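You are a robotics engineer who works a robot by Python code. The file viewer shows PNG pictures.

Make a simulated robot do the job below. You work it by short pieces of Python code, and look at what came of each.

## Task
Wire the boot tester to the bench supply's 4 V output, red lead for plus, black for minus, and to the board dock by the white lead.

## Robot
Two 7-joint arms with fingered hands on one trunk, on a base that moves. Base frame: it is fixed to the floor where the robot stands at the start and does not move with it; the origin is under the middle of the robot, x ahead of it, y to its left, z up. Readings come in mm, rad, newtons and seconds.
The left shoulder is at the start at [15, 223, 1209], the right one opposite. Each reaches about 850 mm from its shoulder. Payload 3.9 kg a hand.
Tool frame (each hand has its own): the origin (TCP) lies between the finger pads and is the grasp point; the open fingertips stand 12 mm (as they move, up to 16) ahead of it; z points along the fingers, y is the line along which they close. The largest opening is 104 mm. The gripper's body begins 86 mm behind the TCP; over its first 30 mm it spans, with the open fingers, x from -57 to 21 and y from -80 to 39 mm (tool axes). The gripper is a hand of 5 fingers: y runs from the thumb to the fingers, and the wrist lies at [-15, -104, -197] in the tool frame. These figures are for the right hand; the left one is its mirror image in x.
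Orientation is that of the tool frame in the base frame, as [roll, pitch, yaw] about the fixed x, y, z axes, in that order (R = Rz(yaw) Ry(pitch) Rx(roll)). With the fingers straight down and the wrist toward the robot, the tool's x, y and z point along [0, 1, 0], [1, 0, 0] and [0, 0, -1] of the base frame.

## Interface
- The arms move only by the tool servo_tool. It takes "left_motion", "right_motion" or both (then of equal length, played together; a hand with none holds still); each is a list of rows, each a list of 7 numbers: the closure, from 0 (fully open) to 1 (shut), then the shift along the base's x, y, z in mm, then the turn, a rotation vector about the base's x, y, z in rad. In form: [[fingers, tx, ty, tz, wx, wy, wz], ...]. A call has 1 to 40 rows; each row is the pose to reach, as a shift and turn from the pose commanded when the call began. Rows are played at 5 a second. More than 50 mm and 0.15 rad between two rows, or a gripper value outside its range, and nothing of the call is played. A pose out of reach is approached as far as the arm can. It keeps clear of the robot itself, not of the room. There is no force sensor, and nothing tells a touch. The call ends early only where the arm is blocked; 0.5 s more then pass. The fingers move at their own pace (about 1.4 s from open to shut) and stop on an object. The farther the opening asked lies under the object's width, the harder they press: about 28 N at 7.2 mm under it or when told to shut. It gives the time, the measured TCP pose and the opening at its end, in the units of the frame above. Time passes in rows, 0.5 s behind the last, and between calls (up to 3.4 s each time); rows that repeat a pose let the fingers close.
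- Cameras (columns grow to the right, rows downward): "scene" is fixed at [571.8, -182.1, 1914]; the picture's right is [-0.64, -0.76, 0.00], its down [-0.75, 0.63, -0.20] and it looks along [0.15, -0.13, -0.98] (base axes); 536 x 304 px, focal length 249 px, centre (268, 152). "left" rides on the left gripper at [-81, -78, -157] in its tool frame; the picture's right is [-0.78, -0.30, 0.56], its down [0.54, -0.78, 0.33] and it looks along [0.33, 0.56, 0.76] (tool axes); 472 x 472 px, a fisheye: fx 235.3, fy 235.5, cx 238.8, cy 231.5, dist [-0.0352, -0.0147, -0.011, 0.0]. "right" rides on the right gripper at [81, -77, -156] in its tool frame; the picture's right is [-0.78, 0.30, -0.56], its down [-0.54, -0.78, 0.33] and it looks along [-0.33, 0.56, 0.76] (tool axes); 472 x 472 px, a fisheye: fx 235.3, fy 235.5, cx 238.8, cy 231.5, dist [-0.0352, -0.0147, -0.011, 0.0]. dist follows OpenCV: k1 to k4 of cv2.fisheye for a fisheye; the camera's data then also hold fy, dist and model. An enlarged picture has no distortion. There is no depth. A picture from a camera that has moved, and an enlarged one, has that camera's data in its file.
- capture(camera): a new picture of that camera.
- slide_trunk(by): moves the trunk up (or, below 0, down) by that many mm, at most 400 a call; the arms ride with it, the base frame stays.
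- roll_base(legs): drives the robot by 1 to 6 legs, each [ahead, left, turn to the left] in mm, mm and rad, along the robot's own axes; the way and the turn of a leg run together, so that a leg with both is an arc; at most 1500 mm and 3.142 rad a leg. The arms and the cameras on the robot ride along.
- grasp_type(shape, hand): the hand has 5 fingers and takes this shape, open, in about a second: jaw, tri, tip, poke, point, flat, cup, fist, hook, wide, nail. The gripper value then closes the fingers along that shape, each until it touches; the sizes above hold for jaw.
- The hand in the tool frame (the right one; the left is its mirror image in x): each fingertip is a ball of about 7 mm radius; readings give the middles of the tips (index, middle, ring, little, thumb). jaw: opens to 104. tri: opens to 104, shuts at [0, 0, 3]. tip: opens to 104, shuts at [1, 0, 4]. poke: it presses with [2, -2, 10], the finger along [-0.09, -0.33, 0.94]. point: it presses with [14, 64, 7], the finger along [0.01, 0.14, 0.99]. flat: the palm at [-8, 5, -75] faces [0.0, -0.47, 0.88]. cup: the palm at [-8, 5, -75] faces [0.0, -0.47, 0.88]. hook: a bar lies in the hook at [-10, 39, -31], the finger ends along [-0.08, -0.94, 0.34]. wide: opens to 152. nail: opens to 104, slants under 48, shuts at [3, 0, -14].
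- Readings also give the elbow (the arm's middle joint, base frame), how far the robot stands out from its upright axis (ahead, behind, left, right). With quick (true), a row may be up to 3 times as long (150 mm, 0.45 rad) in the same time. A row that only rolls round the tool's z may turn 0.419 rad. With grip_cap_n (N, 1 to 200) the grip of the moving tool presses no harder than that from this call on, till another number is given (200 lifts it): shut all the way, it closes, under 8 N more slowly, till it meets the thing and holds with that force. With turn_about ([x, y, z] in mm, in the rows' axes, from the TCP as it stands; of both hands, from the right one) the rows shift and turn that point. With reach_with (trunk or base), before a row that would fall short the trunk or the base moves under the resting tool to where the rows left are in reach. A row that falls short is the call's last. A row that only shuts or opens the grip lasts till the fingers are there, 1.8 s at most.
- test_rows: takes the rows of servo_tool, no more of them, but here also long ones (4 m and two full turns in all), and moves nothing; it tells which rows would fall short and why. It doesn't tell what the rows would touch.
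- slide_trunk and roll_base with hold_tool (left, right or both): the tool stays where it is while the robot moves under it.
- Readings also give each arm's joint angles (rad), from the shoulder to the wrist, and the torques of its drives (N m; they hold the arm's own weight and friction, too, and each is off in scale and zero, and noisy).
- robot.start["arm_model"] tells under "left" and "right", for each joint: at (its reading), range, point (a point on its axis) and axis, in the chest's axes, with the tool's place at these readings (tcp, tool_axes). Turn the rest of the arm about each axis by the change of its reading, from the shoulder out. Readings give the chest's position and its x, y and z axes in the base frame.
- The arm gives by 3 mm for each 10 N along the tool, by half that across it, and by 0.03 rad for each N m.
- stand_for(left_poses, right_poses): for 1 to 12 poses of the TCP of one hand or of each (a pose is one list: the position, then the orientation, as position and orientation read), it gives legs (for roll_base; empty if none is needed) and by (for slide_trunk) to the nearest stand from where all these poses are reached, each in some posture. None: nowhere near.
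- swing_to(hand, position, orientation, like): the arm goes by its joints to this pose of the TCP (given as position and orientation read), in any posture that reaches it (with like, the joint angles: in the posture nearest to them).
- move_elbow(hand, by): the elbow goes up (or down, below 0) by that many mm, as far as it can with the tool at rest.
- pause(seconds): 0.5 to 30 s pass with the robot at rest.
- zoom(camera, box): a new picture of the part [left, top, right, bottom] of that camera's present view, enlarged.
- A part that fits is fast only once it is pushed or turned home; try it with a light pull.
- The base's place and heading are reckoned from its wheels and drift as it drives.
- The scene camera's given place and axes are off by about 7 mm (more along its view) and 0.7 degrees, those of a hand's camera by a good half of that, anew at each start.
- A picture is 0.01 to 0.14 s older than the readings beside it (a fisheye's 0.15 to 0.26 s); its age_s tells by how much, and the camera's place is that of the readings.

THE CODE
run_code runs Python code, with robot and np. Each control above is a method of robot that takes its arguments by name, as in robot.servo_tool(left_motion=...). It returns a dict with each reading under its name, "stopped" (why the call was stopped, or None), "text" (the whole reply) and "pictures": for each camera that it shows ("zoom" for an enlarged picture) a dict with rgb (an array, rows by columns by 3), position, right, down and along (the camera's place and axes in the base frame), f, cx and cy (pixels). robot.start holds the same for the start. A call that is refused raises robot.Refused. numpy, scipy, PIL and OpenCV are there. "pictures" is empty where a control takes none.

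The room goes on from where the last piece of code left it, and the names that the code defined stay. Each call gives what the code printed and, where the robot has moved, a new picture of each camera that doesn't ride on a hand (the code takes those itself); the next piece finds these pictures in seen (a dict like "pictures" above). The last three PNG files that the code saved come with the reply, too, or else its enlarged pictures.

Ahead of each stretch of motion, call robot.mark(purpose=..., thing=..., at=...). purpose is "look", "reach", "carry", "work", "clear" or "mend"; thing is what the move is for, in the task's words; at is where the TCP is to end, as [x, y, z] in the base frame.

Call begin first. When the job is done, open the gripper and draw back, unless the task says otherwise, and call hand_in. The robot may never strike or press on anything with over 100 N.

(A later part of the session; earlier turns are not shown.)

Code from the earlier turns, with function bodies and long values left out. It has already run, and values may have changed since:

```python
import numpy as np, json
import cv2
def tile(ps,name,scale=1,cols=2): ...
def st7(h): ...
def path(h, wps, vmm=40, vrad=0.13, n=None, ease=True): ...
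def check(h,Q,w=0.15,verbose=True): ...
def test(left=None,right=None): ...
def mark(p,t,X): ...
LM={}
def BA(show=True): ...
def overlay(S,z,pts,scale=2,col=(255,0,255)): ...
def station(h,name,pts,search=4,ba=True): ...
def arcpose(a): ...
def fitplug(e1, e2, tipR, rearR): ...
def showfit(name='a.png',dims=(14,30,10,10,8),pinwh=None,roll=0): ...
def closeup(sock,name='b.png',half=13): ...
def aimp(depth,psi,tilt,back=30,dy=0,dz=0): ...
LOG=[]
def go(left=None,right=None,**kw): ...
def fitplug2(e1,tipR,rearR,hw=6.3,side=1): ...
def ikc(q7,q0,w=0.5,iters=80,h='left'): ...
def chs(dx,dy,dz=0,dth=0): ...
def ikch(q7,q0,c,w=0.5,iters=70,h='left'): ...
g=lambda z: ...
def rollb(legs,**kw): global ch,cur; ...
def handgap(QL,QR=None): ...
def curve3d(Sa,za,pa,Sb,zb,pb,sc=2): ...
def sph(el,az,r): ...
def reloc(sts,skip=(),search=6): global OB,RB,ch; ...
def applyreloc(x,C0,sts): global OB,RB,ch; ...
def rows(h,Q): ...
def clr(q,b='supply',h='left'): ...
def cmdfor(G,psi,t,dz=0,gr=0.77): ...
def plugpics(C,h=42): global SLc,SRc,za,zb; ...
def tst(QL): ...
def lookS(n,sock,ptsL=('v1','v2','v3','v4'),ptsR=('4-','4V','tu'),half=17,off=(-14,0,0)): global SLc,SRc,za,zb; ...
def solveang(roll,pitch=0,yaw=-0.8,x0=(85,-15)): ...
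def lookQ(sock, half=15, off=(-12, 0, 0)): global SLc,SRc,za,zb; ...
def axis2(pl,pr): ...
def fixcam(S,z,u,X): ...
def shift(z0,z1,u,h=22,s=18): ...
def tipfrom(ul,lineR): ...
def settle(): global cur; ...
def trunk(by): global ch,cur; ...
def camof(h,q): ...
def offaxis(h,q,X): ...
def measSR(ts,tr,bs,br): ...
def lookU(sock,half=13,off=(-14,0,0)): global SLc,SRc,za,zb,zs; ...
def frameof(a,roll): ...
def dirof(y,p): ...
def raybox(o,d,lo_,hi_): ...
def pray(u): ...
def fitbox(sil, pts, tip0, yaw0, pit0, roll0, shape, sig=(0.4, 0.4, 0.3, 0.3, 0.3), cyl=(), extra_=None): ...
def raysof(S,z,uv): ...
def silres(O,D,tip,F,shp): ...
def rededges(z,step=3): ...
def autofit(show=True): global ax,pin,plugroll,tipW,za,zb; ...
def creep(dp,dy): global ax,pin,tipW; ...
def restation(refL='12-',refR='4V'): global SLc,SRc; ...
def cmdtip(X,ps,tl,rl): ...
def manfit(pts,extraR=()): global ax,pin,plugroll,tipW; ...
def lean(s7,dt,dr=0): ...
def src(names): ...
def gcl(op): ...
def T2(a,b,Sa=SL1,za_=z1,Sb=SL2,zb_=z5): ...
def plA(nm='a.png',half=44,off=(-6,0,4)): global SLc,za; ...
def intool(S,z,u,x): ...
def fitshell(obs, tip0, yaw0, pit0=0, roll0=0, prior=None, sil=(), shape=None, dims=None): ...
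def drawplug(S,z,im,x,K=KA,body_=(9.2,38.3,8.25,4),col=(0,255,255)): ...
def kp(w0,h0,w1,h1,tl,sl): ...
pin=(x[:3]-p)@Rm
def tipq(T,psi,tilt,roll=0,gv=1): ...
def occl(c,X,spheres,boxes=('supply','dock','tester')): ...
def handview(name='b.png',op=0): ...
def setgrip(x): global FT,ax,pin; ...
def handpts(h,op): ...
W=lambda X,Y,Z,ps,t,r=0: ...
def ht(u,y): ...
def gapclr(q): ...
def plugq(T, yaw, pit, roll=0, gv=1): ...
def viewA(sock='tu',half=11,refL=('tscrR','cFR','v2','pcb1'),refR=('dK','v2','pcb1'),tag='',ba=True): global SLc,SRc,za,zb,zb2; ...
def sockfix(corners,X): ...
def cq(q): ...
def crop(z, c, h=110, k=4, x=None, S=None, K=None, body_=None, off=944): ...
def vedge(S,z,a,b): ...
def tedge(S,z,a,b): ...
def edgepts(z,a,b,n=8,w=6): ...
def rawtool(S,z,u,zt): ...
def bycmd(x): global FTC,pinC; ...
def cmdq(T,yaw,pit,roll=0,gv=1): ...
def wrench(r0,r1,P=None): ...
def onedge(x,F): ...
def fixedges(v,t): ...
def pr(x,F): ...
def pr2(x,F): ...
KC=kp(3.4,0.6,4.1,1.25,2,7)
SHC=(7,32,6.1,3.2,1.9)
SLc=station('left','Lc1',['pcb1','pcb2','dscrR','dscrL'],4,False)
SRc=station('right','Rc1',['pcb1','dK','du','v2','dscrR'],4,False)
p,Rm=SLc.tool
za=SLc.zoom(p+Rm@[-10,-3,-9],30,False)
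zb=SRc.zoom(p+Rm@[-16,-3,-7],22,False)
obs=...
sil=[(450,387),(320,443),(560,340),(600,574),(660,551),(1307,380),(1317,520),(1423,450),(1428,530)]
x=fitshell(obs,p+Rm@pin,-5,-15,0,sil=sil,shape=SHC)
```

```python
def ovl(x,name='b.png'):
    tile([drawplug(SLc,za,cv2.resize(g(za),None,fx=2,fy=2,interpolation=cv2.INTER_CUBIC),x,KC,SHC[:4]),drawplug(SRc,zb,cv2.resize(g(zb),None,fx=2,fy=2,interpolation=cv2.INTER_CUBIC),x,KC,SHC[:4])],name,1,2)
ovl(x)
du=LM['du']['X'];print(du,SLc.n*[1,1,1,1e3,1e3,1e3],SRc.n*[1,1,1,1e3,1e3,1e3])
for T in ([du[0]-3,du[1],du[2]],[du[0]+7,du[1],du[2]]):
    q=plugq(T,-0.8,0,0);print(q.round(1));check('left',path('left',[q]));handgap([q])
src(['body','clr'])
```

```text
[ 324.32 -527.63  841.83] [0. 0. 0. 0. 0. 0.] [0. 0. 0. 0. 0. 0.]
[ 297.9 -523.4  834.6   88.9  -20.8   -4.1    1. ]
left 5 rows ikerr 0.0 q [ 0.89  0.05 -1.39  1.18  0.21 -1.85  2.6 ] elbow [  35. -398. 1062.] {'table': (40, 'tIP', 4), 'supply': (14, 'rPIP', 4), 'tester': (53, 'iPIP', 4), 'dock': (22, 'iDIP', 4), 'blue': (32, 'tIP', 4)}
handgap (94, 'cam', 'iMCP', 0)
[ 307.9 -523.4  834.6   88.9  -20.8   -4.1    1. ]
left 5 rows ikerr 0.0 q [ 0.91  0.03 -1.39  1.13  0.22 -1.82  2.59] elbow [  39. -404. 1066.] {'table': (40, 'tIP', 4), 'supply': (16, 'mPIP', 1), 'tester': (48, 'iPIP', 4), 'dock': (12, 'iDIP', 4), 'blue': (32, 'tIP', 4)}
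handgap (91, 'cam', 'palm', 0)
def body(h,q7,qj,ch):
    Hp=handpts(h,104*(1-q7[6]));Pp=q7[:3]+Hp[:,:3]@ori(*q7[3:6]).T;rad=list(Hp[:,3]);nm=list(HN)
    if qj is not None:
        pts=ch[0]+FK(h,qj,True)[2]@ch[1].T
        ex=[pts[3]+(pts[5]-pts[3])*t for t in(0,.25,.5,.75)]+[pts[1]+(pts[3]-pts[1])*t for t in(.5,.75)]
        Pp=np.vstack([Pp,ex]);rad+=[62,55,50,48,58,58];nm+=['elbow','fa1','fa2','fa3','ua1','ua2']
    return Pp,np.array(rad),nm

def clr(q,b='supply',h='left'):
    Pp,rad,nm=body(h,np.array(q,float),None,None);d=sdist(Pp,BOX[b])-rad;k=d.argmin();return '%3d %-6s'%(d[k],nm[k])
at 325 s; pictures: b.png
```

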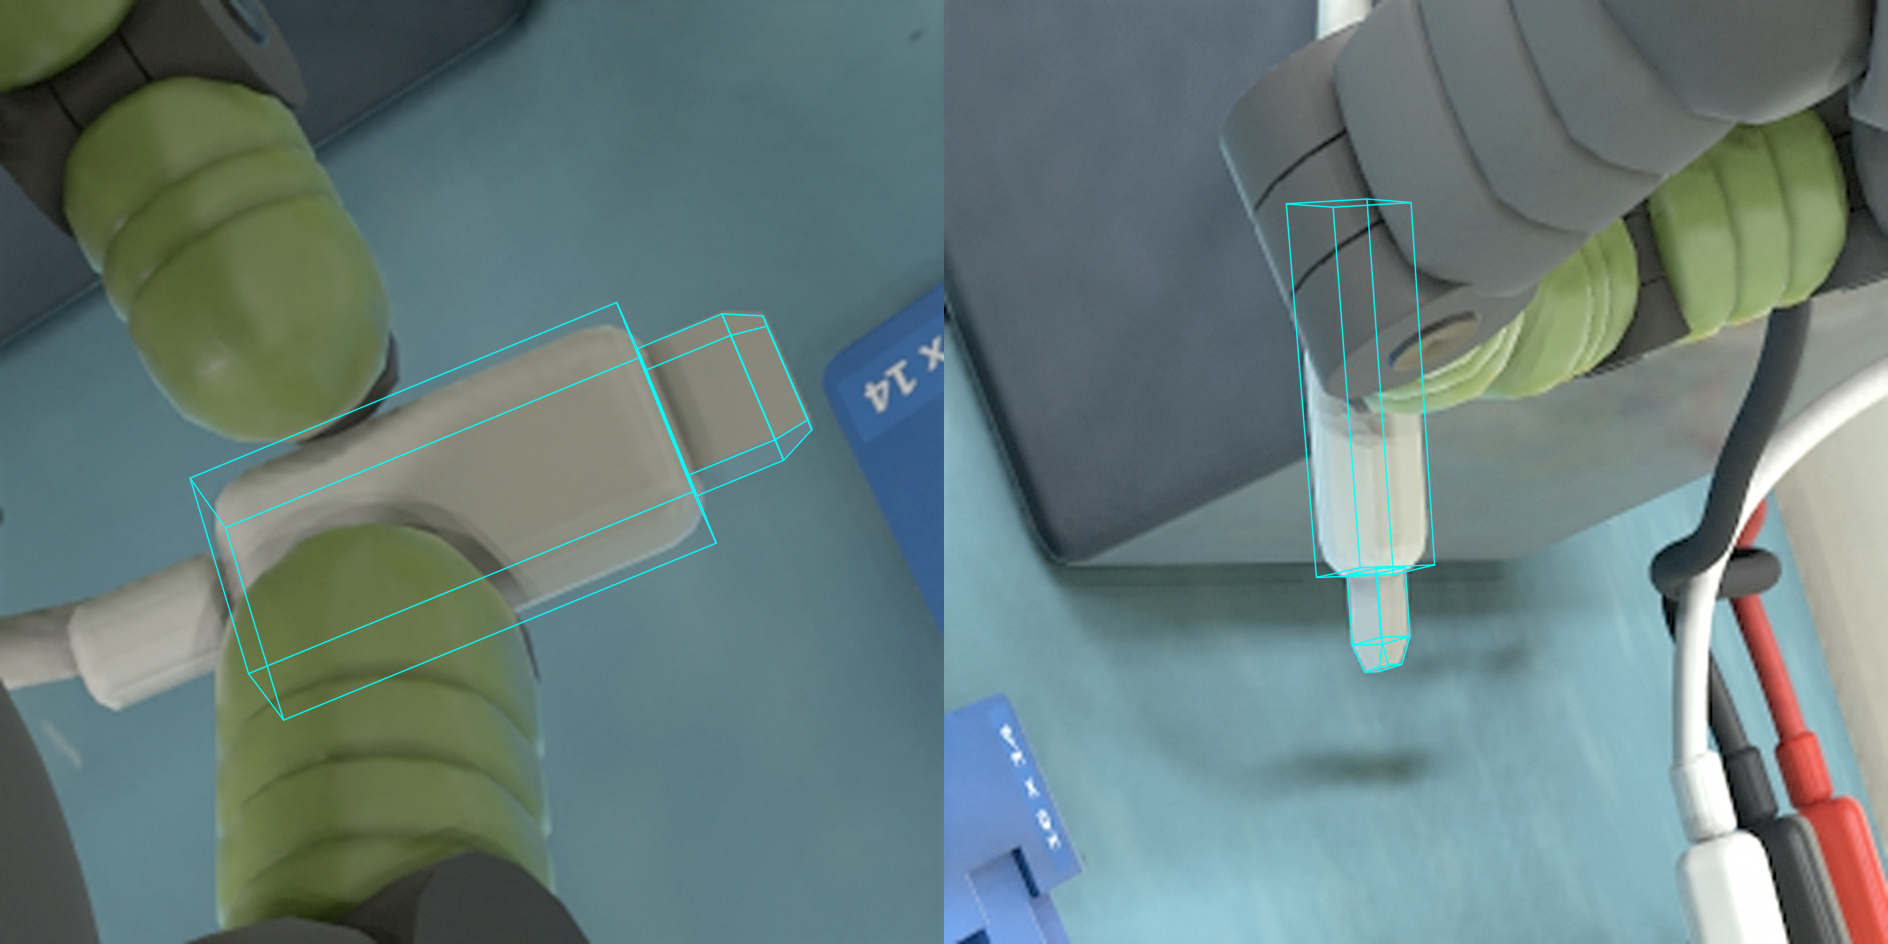

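```python
BA(False)
print(SLc.n*[1,1,1,1e3,1e3,1e3],SRc.n*[1,1,1,1e3,1e3,1e3],LM['du']['X'])
x=fitshell(obs,p+Rm@pin,0,-18,0,sil=sil,shape=SHC);setgrip(x)
print({k:v['X'].round(1) for k,v in LM.items()})
z1=SRc.zoom(np.array([215,-500,885.]),80,False);z2=SRc.zoom(LM['du']['X'],20,False)
tile([g(z1),overlay(SRc,z2,[])],'a.png',2)
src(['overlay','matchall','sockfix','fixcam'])
```

```text
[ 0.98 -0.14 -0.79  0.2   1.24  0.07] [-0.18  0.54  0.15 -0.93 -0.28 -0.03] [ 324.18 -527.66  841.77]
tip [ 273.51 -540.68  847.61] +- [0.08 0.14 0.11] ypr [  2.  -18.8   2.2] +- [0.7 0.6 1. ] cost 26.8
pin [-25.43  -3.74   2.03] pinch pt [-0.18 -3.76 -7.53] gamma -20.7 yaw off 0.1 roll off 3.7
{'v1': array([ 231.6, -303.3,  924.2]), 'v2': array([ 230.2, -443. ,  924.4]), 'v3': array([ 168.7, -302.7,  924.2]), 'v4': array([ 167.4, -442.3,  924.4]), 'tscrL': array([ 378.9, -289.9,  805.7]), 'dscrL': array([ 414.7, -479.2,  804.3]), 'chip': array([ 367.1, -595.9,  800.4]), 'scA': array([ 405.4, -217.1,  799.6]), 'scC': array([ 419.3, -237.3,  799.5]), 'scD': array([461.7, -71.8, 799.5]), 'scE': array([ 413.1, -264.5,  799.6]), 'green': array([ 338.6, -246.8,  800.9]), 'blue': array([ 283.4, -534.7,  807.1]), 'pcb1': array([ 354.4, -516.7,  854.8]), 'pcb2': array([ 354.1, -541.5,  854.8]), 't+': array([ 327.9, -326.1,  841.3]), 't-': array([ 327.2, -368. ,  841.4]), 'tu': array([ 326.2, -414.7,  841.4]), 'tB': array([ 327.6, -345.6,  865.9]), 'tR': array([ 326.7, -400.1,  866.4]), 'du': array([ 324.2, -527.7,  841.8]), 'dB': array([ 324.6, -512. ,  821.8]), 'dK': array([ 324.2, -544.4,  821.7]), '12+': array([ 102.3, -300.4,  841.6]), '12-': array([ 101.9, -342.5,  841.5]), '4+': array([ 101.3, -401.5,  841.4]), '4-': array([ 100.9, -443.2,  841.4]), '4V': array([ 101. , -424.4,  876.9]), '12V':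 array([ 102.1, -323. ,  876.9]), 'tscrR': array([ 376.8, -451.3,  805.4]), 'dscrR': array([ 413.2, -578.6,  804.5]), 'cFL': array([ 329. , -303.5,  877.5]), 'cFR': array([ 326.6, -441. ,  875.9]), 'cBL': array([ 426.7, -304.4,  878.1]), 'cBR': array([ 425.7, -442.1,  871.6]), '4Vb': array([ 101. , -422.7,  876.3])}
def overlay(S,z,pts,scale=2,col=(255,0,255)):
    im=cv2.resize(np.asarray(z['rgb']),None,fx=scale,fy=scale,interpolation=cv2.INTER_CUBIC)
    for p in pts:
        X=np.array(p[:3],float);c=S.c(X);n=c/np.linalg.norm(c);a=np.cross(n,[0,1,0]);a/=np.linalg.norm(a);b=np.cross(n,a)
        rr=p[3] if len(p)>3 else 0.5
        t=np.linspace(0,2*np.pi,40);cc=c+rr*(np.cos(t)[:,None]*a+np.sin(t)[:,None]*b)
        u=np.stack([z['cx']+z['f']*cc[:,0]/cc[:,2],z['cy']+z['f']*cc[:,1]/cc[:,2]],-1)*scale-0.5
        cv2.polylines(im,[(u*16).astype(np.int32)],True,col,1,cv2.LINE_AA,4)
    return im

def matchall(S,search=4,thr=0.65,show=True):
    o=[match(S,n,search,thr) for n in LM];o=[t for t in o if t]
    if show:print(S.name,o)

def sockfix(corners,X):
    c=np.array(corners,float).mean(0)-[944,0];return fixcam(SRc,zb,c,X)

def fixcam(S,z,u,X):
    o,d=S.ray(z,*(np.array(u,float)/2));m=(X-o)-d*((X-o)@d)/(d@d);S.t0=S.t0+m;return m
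at 325 s; pictures: none, as the robot has not moved
```

```python
up=lambda z:cv2.resize(g(z),None,fx=2,fy=2,interpolation=cv2.INTER_CUBIC)
du=LM['du']['X']
tile([up(z1),overlay(SRc,z2,[list(du+[0,a*4.65,b*1.75])+[0.2] for a in(-1,1) for b in (-1,1)])],'a.png',1)
```

```text
at 325 s; pictures: a.png
```

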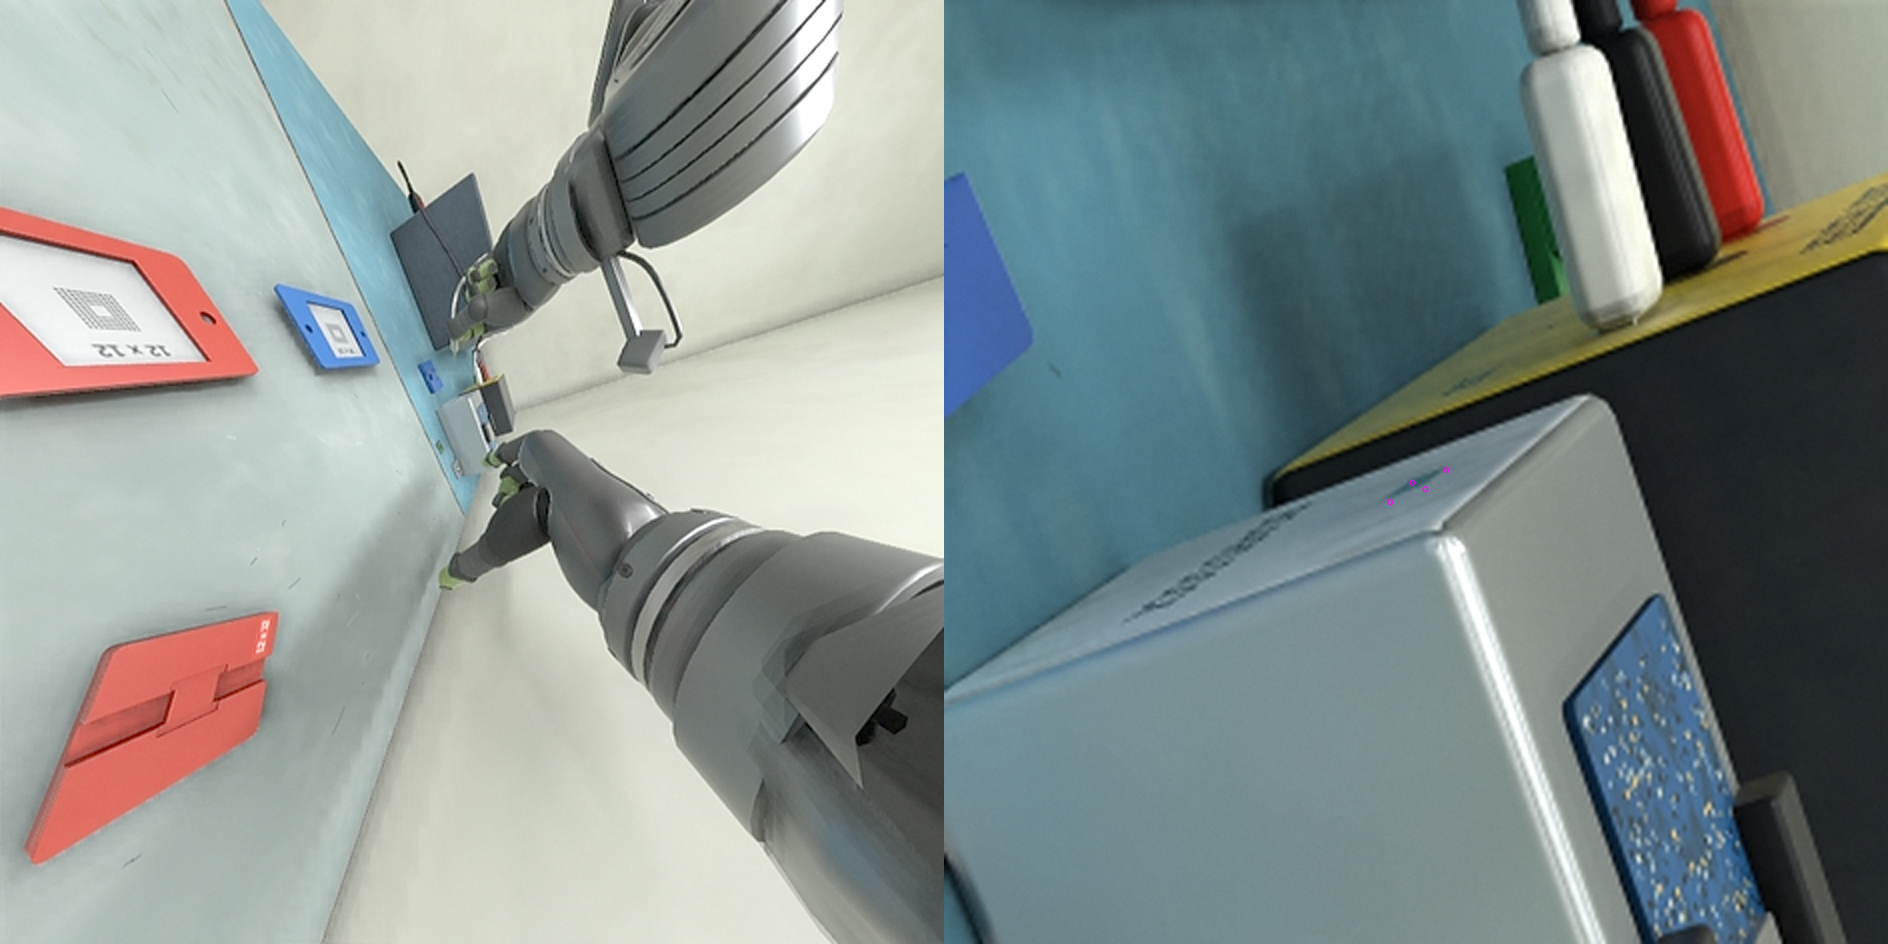

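```python
bycmd(x)
q=cmdq(du+[-8,0.1,0],-0.8,0,0)
Q=path('left',[q],vmm=14,vrad=0.07);Q=np.r_[Q,Q[-1:],Q[-1:]]
print(q.round(1),len(Q));check('left',Q);test(Q)
mark('carry','white lead USB-C plug to the board dock',q)
rr=go(left=Q,grip_cap_n=15)
def viewC(tag,ba=True):
    global SLc,SRc,za,zb,p,Rm
    SLc=station('left','L'+tag,['pcb1','pcb2','dscrR','dscrL'],4,False);SRc=station('right','R'+tag,['pcb1','pcb2','dK','du','dscrR'],4,False)
    if ba:BA(False)
    p,Rm=SLc.tool;print('n',SLc.n*[1,1,1,1e3,1e3,1e3],SRc.n*[1,1,1,1e3,1e3,1e3],'pred tip rel',p+Rm@pin-du)
    za=SLc.zoom(p+Rm@[-16,-3,-5],34,False);zb=SRc.zoom(p+Rm@pin-[4,0,0],17,False)
    tile([up(za),up(zb)],'a.png',1)
viewC('c2')
```

```text
[ 291.  -523.   835.2   89.2  -20.9   -4.1    1. ] 9
left 9 rows ikerr 0.0 q [ 0.71  0.01 -1.11  1.21 -0.12 -1.88  2.41] elbow [   0. -416. 1023.] {'table': (41, 'tIP', 8), 'supply': (12, 'mPIP', 3), 'tester': (57, 'iPIP', 6), 'dock': (29, 'iDIP', 6), 'blue': (33, 'tIP', 8)}
every row is in reach
left fingertips at the last pose, as now bent (base frame): [[804.0, -650.0, 849.0], [773.0, -643.0, 887.0], [758.0, -635.0, 887.0], [747.0, -627.0, 888.0], [790.0, -668.0, 850.0]]
left at [ 292.34 -523.83  835.2 ] ang [ 89.37 -20.68  -4.21] err [ 1.3  -0.79  0.03] open 5.3 q [ 1.1   0.07 -1.74  1.21  0.59 -1.78  2.84] elb [  66. -392. 1115.]
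right at [ 399.53 -701.52  858.4 ] ang [110.15 -30.07 -15.07] err [-0.47 -1.52 -1.6 ] open 103.9 q [ 0.75  0.25 -0.35  0.8  -1.7   1.25  1.07] elb [  71. -918. 1046.]
t 326.5 stopped None chest [-231.72 -655.14 1265.7 ] tipsL [[-3.6, 7.5, -14.2], [-1.7, -14.5, -13.5]]
tau [20.24, 0.22, 4.37, -0.15, -0.6, -0.7, -0.08]
Lc2 matched ['pcb1', 'pcb2', 'dscrR']
Rc2 matched ['pcb1', 'pcb2']
n [ 0.82 -1.19  0.11  1.13  0.47 -0.53] [-0.22  0.43  0.12 -0.73 -0.36 -0.06] pred tip rel [-7.38 -0.68  0.21]
at 327 s; pictures: scene, a.png
```

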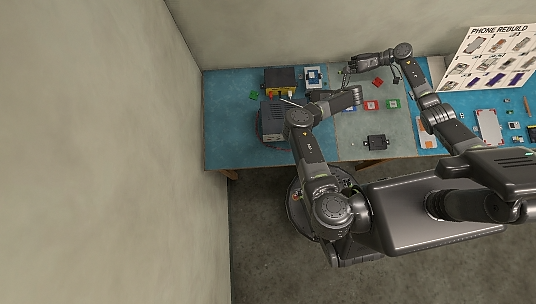

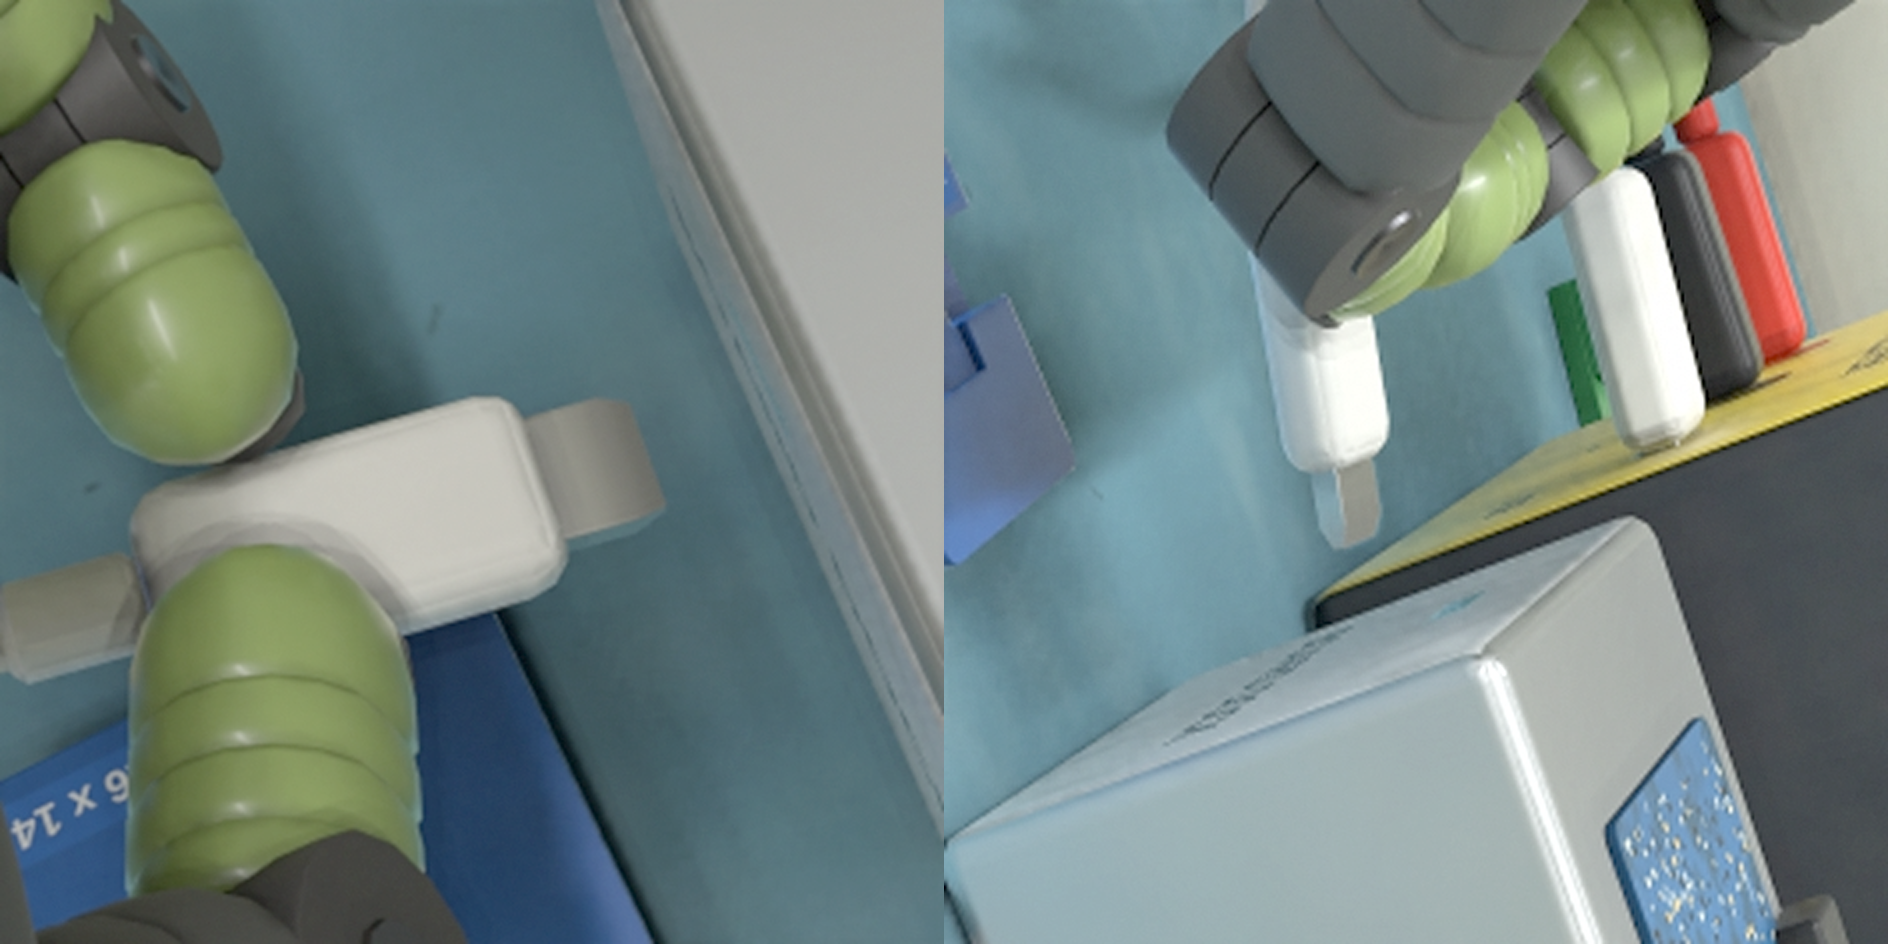

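```python
obs=[((626,403),KC['tipI']),((596,399),KC['tapI']),((525,420),KC['baseI']),((664,506),KC['tipT']),((635,519),KC['tapT']),((567,538),KC['baseT']),
((1344,548),KC['tipT']),((1334,546),KC['tipTb']),((1374,535),KC['tipI']),((1343,520),KC['tapT']),((1380,509),KC['tapI']),((1320,527),KC['tapTb']),((1334,470),KC['baseT'])]
sil=[(300,441),(450,402),(430,630),(510,605),(1255,290),(1280,420),(1376,330),(1387,400)]
x=fitshell(obs,p+Rm@pin,0,-15,0,sil=sil,shape=SHC);setgrip(x);print(x[:3]-du);ovl(x)
l=robot.capture(camera='left')['pictures']['left'];r=robot.zoom(camera='right',box=[190,30,310,150])['pictures']['zoom']
tile([up(l),up(r)],'a.png',1)
```

```text
tip [ 315.49 -526.64  833.99] +- [0.06 0.13 0.11] ypr [ -1.5 -12.2  10.5] +- [0.7 0.6 1.1] cost 12.5
pin [-21.33  -2.64   9.14] pinch pt [ 1.37 -1.82 -5.47] gamma -32.8 yaw off -1.7 roll off -4.6
[-8.69  1.02 -7.78]
at 327 s; pictures: b.png, a.png
```

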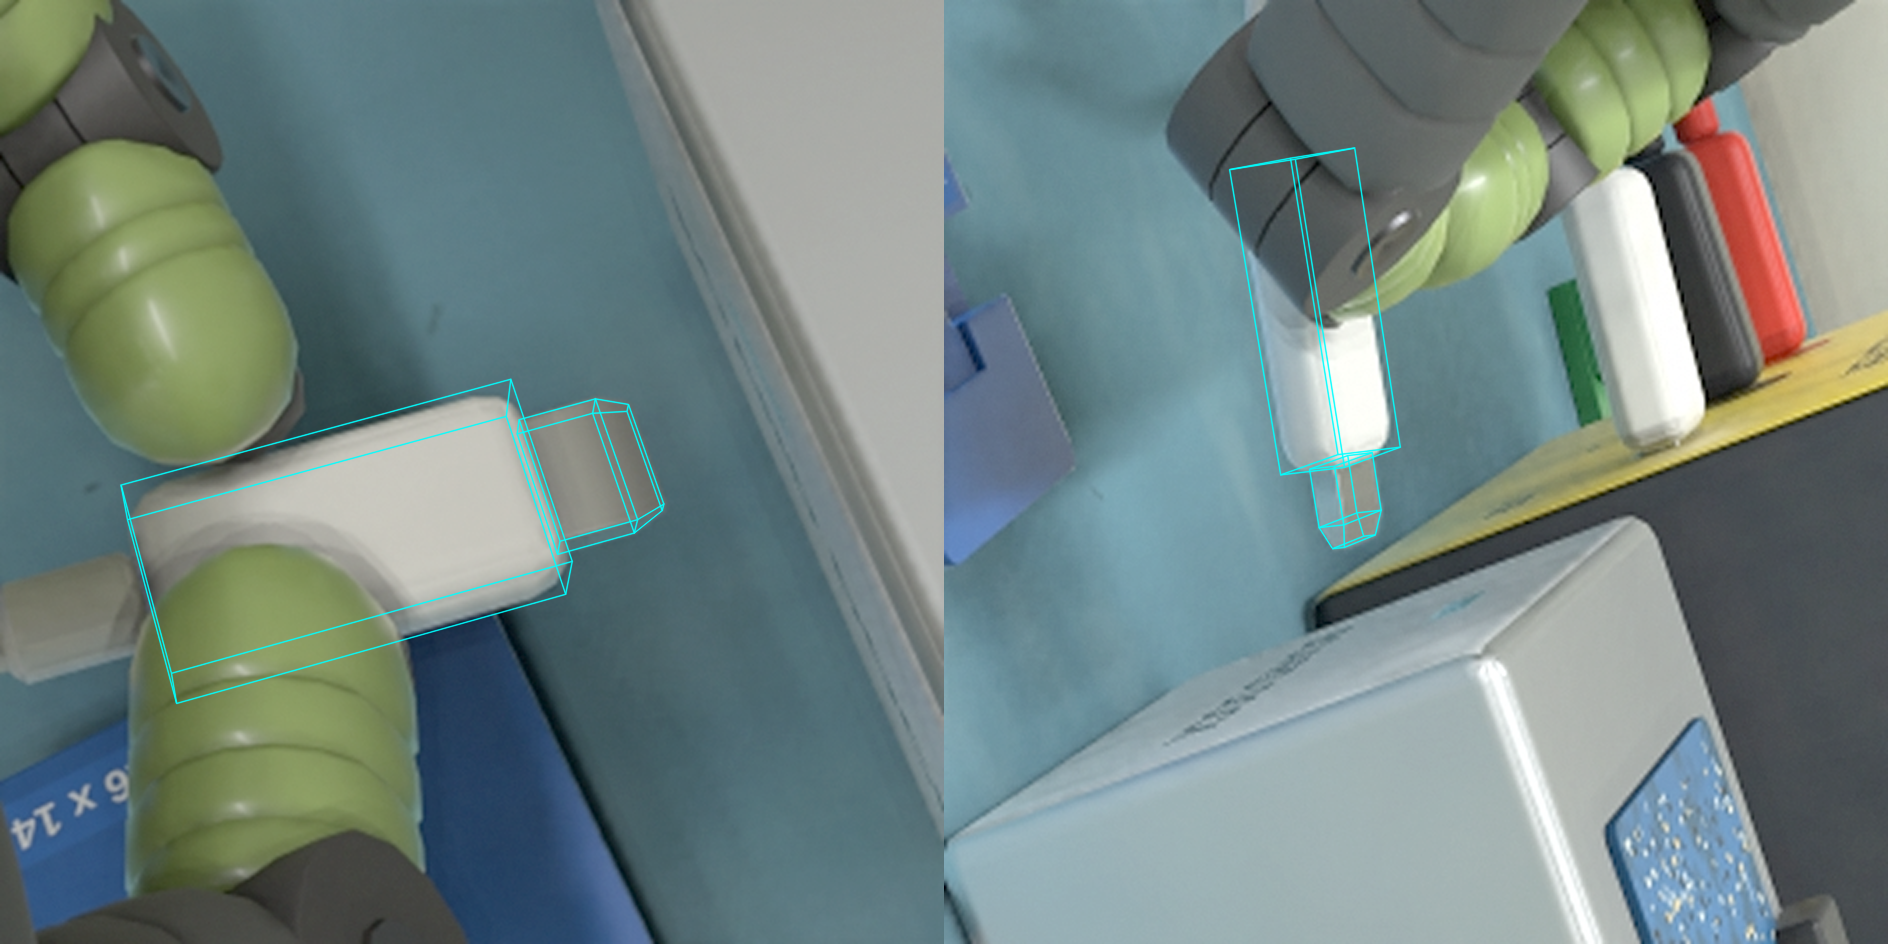

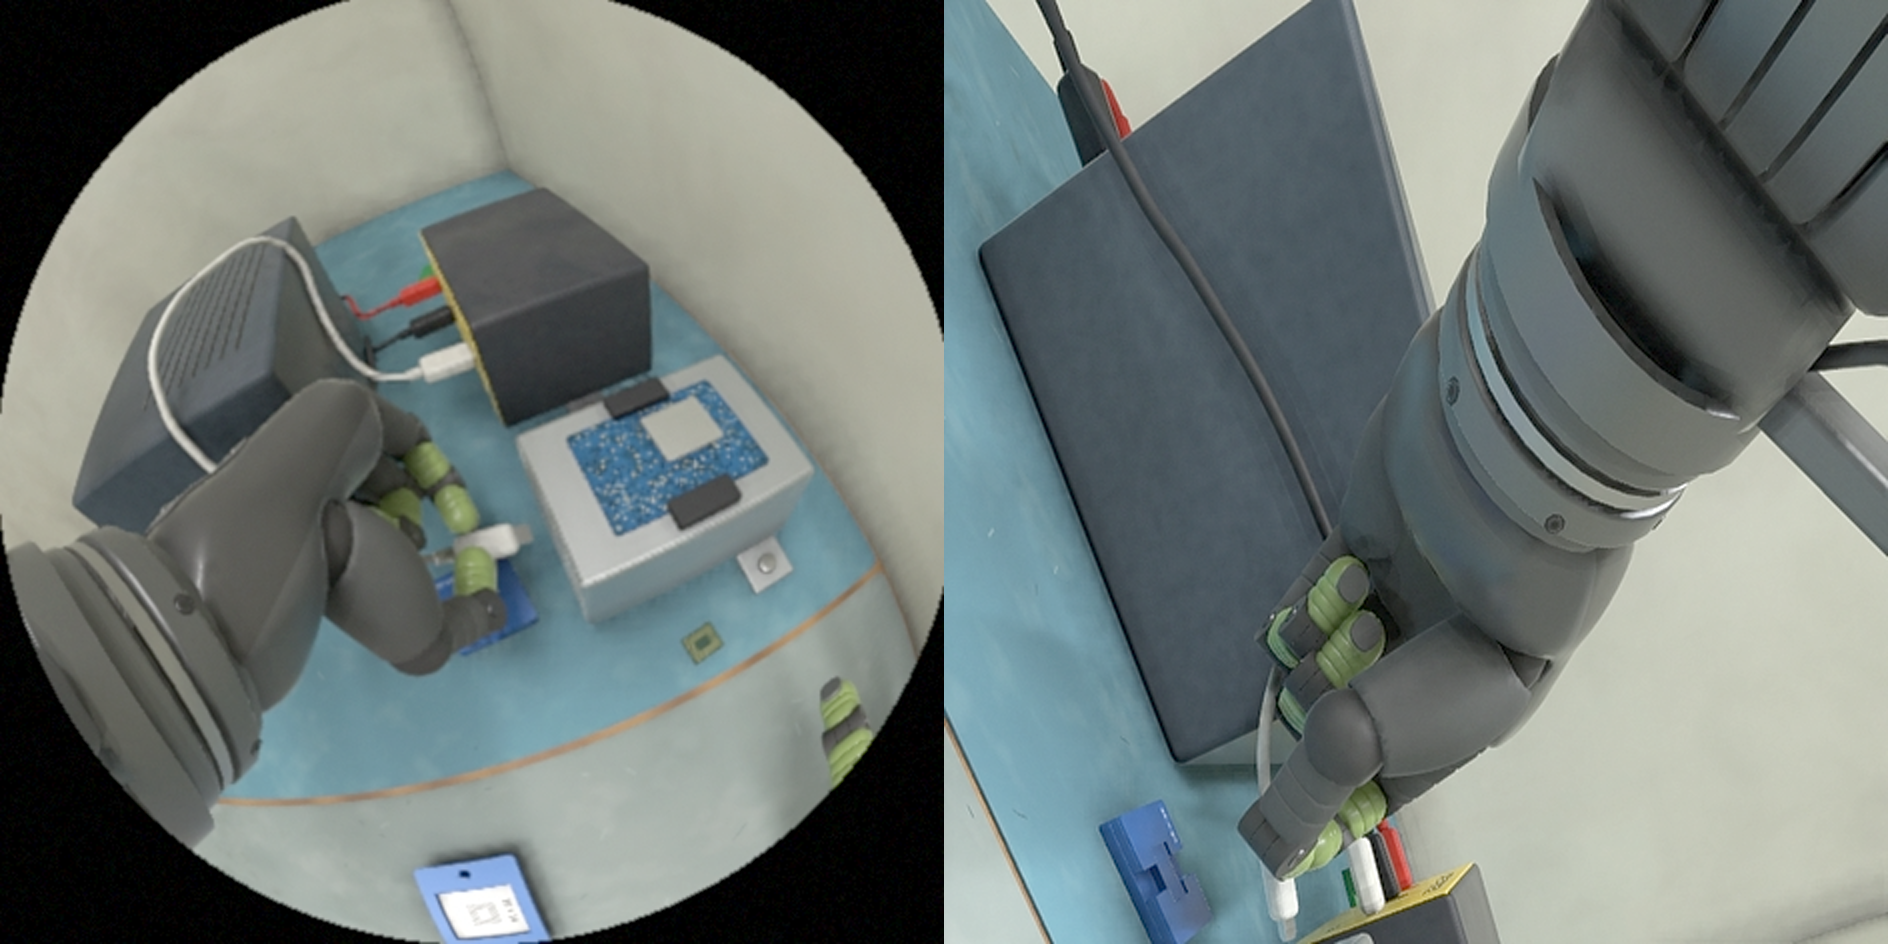

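```python
bycmd(x)
q=cmdq(du+[-2.0,0.0,0.3],-0.8,-12.2,3)
qm=cmdq(du+[-7,0.5,-2.5],-1.2,-12.2,6.5)
Q=path('left',[qm,q],vmm=4,vrad=0.04);Q=np.r_[Q,Q[-1:],Q[-1:]]
print(q.round(1),len(Q));check('left',Q);test(Q)
```

```text
[ 297.6 -524.9  842.9   91.5  -20.7    3.2    1. ] 8
left 8 rows ikerr 0.0 q [ 0.62 -0.04 -0.87  1.25 -0.23 -1.84  2.3 ] elbow [ -18. -430. 1008.] {'table': (42, 'tIP', 0), 'supply': (12, 'rPIP', 0), 'tester': (52, 'iPIP', 5), 'dock': (21, 'tIP', 5), 'blue': (34, 'tIP', 0)}
every row is in reach
left fingertips at the last pose, as now bent (base frame): [[808.0, -654.0, 857.0], [781.0, -645.0, 895.0], [766.0, -636.0, 895.0], [754.0, -629.0, 896.0], [794.0, -671.0, 857.0]]
at 327 s; pictures: scene
```

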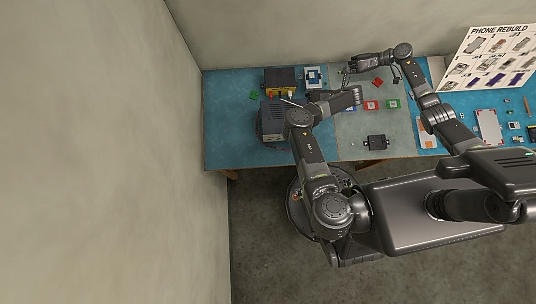

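```python
print([clr(Q[i]) for i in range(len(Q))])
mark('carry','white lead USB-C plug to the board dock',q)
rr=go(left=Q,grip_cap_n=15)
viewC('c3')
```

```text
[' 12 rPIP  ', ' 12 rPIP  ', ' 12 rPIP  ', ' 12 rPIP  ', ' 13 rPIP  ', ' 13 rPIP  ', ' 13 rPIP  ', ' 13 rPIP  ']
left at [ 298.45 -525.53  842.9 ] ang [ 91.62 -20.66   3.36] err [ 0.85 -0.62 -0.01] open 5.5 q [ 1.1   0.12 -1.66  1.26  0.63 -1.73  2.85] elb [  65. -372. 1116.]
right at [ 399.55 -701.38  858.4 ] ang [110.15 -30.07 -15.07] err [-0.45 -1.38 -1.6 ] open 103.9 q [ 0.75  0.25 -0.35  0.81 -1.7   1.25  1.07] elb [  71. -918. 1046.]
t 328.3 stopped None chest [-231.62 -654.94 1265.7 ] tipsL [[-3.6, 7.5, -14.2], [-1.7, -14.5, -13.5]]
tau [20.57, -0.32, 5.06, -0.14, -0.62, -0.61, -0.11]
Lc3 matched ['pcb1', 'pcb2', 'tscrR', 'dscrR']
Rc3 matched ['pcb1', 'pcb2']
n [ 0.32 -1.26 -0.1   1.74 -0.36 -0.62] [-0.19  0.36  0.1  -0.62 -0.31 -0.05] pred tip rel [-2.48  0.09  0.26]
at 328 s; pictures: scene, a.png
```

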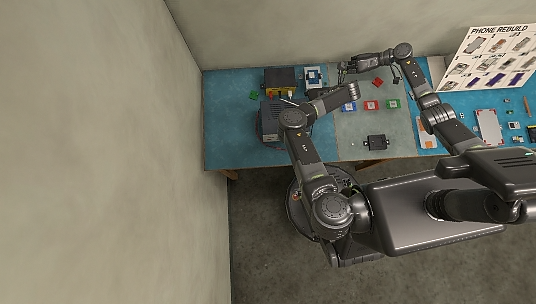

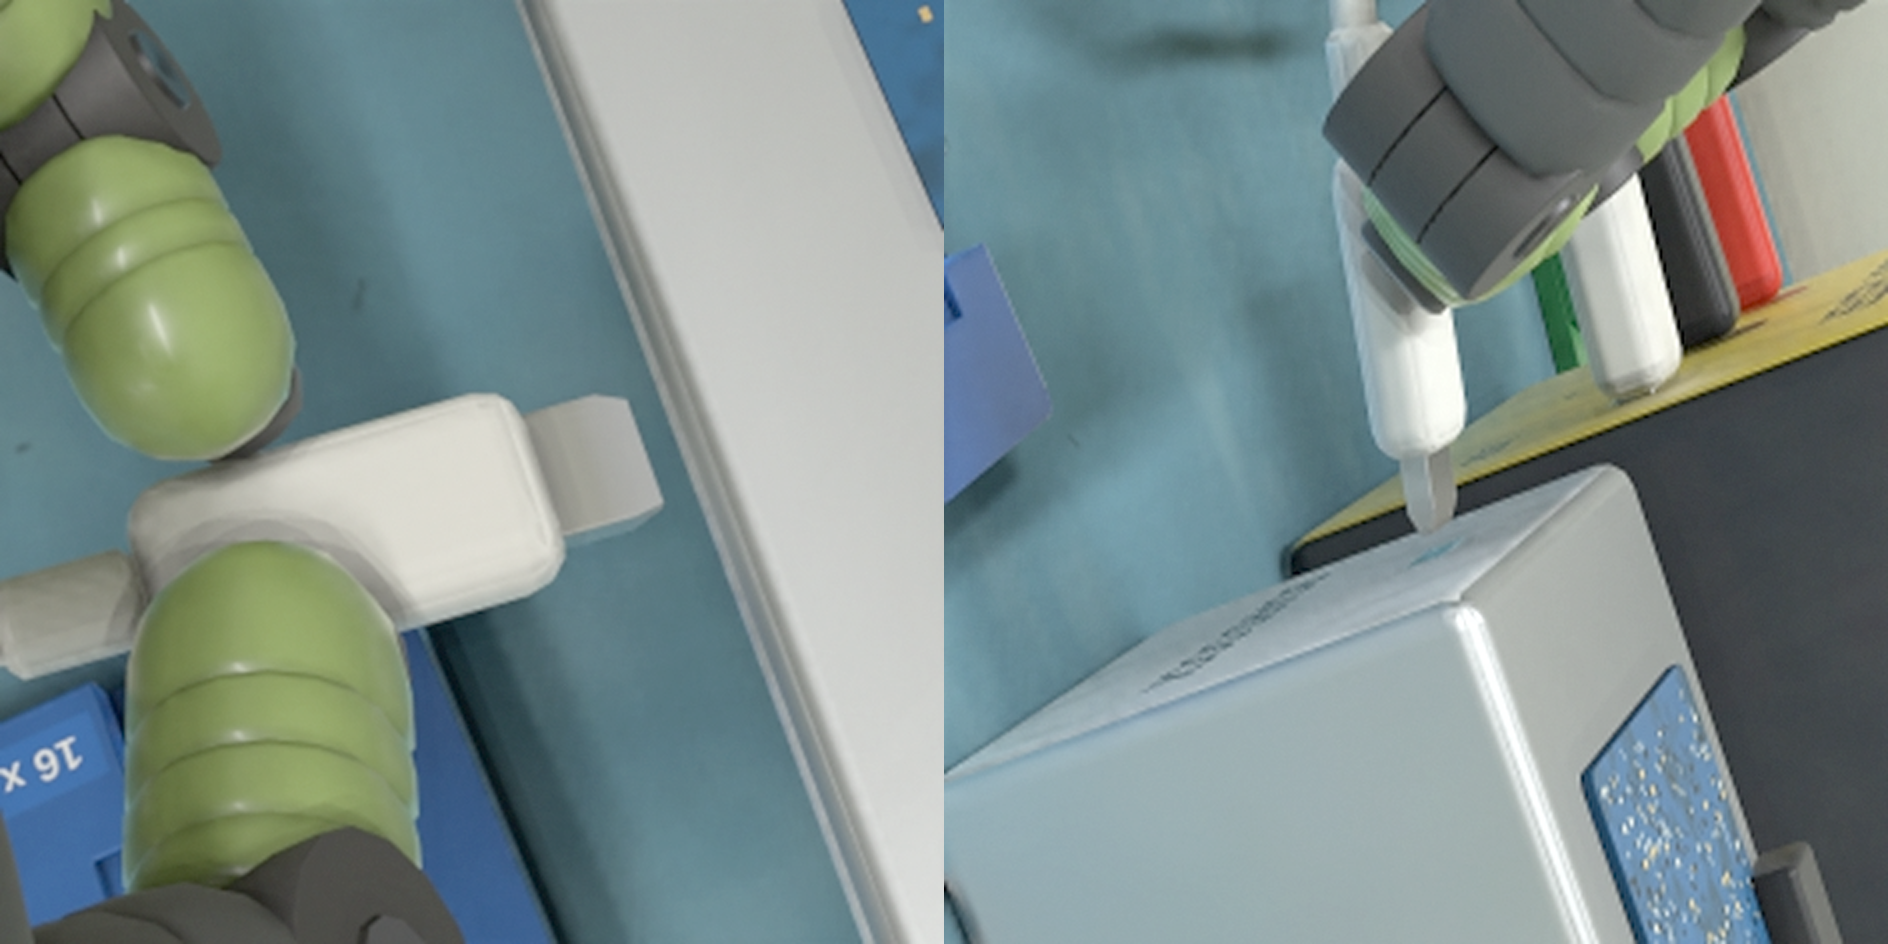

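```python
obs=[((626,400),KC['tipI']),((595,395),KC['tapI']),((523,415),KC['baseI']),((662,502),KC['tipT']),((633,515),KC['tapT']),((565,534),KC['baseT']),
((1429,535),KC['tipT']),((1420,534),KC['tipTb']),((1449,521),KC['tipI']),((1433,506),KC['tapT']),((1456,497),KC['tapI']),((1407,512),KC['tapTb']),((1425,456),KC['baseT'])]
sil=[(300,437),(450,398),(430,622),(510,601),(1345,270),(1370,410),(1453,330),(1463,390)]
x=fitshell(obs,p+Rm@pin,0,-12,3,sil=sil,shape=SHC);setgrip(x);print(x[:3]-du)
im,bk=crop(zb,(1435,525),h=60,k=7)
im2,_=crop(zb,(1435,525),h=60,k=7,x=x,S=SRc,K=KC,body_=SHC[:4])
for a in(-1,1):
    for b in(-1,1):
        u=SRc.px(zb,np.array([du+[0,a*4.65,b*1.75]]))[0]*2+[944,0];v=(u-[1435-60,525-60])*7;cv2.circle(im2,(int(v[0]),int(v[1])),4,(255,0,255),1)
tile([im,im2],'b.png',1)
print(SRc.px(zb,np.array([du,du+[0,1,0],du+[0,0,1],du+[1,0,0]]))*2+[944,0])
```

```text
tip [ 321.75 -527.31  842.01] +- [0.06 0.11 0.1 ] ypr [ -1.3 -12.2   1.9] +- [0.6 0.6 1. ] cost 10.4
pin [-21.38  -2.39   9.16] pinch pt [ 1.24 -1.39 -5.55] gamma -33.0 yaw off -2.1 roll off -3.7
[-2.43  0.34  0.24]
[[1441.12  555.99]
 [1443.41  553.92]
 [1451.07  552.3 ]
 [1445.04  566.75]]
at 328 s; pictures: b.png
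```

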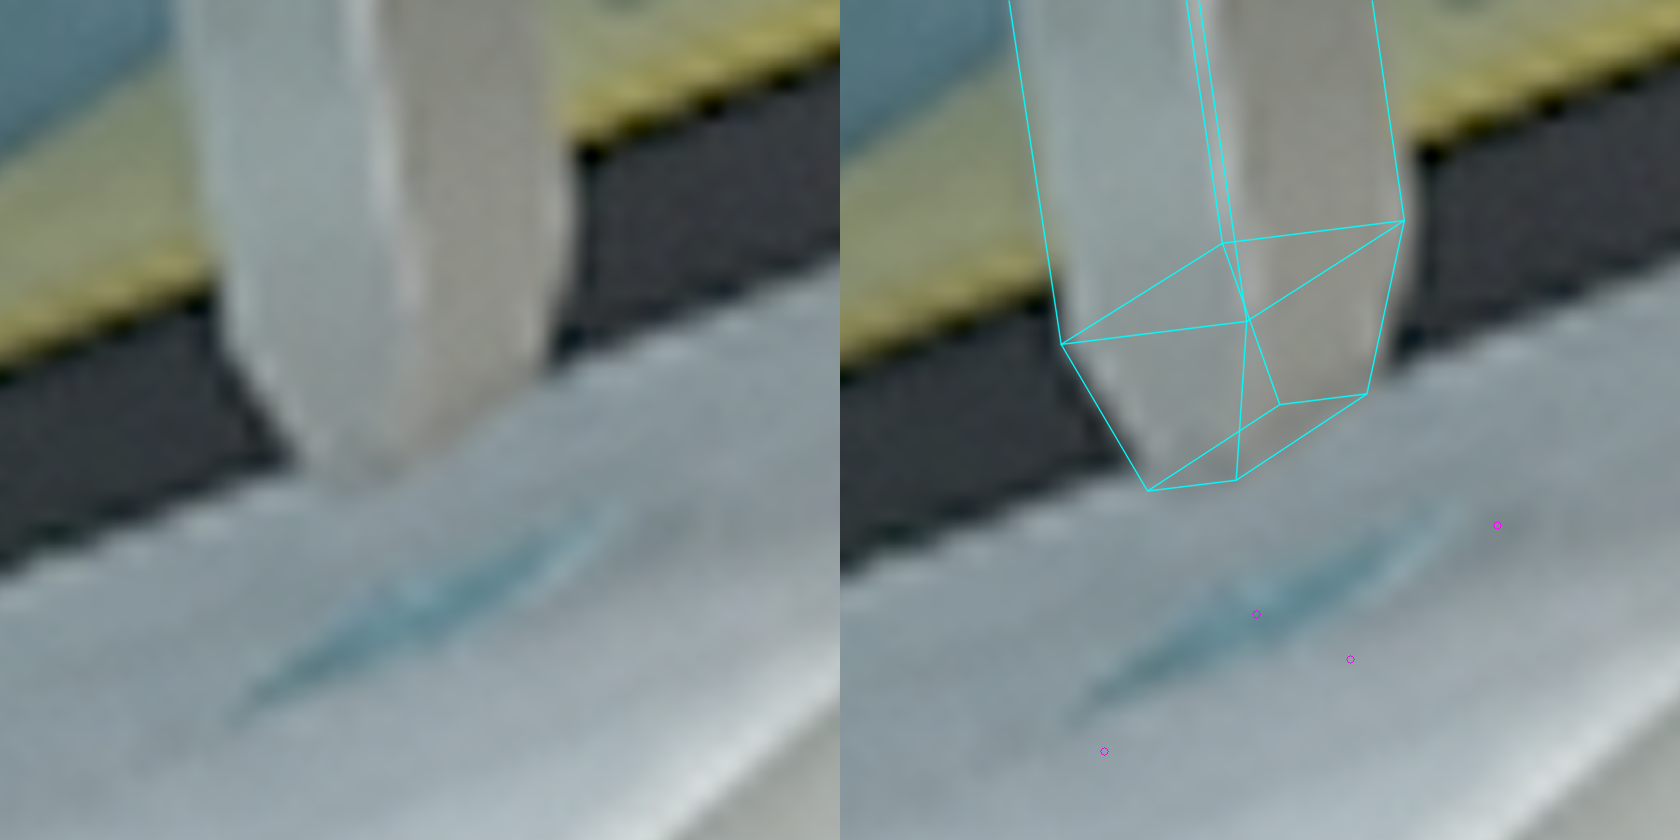

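```python
q0=st7('left').copy();base=LOG[-1]
D=[(1.2,-0.2,-0.7),(2.6,-0.3,-1.0),(4.0,-0.3,-1.2),(4.9,-0.3,-2.2),(5.4,-0.3,-3.6),(5.8,-0.3,-5.0),(6.1,-0.3,-5.9),(6.1,-0.3,-5.9),(6.1,-0.3,-5.9)]
Q=np.array([q0+np.r_[d,0,0,0,0] for d in D])
mark('work','push the white USB-C plug into the board dock',Q[-1])
rr=go(left=Q,grip_cap_n=15);print(wrench(base,LOG[-1]))
viewC('c4')
```

```text
left at [ 302.54 -526.86  837.7 ] ang [ 91.44 -20.72   3.35] err [-1.16 -1.65  0.69] open 5.4 q [ 1.1   0.11 -1.66  1.22  0.62 -1.7   2.84] elb [  67. -378. 1114.]
right at [ 399.35 -701.28  858.7 ] ang [110.15 -30.07 -15.07] err [-0.65 -1.28 -1.3 ] open 103.9 q [ 0.75  0.25 -0.35  0.8  -1.7   1.25  1.07] elb [  72. -918. 1046.]
t 330.2 stopped None chest [-231.9 -655.9 1266.1] tipsL [[-3.6, 7.5, -14.2], [-1.1, -13.9, -14.0]]
tau [21.51, 0.61, 4.79, -0.17, -1.17, -0.23, 0.03]
(array([-3.6, -0. ,  0.7]), array([-0.17,  0.62, -0.6 ,  0.53, -0.02,  0.01,  0.07]))
Lc4 matched ['pcb1', 'pcb2', 'tscrR', 'dscrR']
Rc4 matched ['pcb1', 'pcb2']
n [ 0.46 -1.35 -0.09  1.59 -0.22 -0.53] [-0.25  0.24  0.07 -0.43 -0.39 -0.08] pred tip rel [ 1.66 -1.05 -4.94]
at 330 s; pictures: scene, a.png
```

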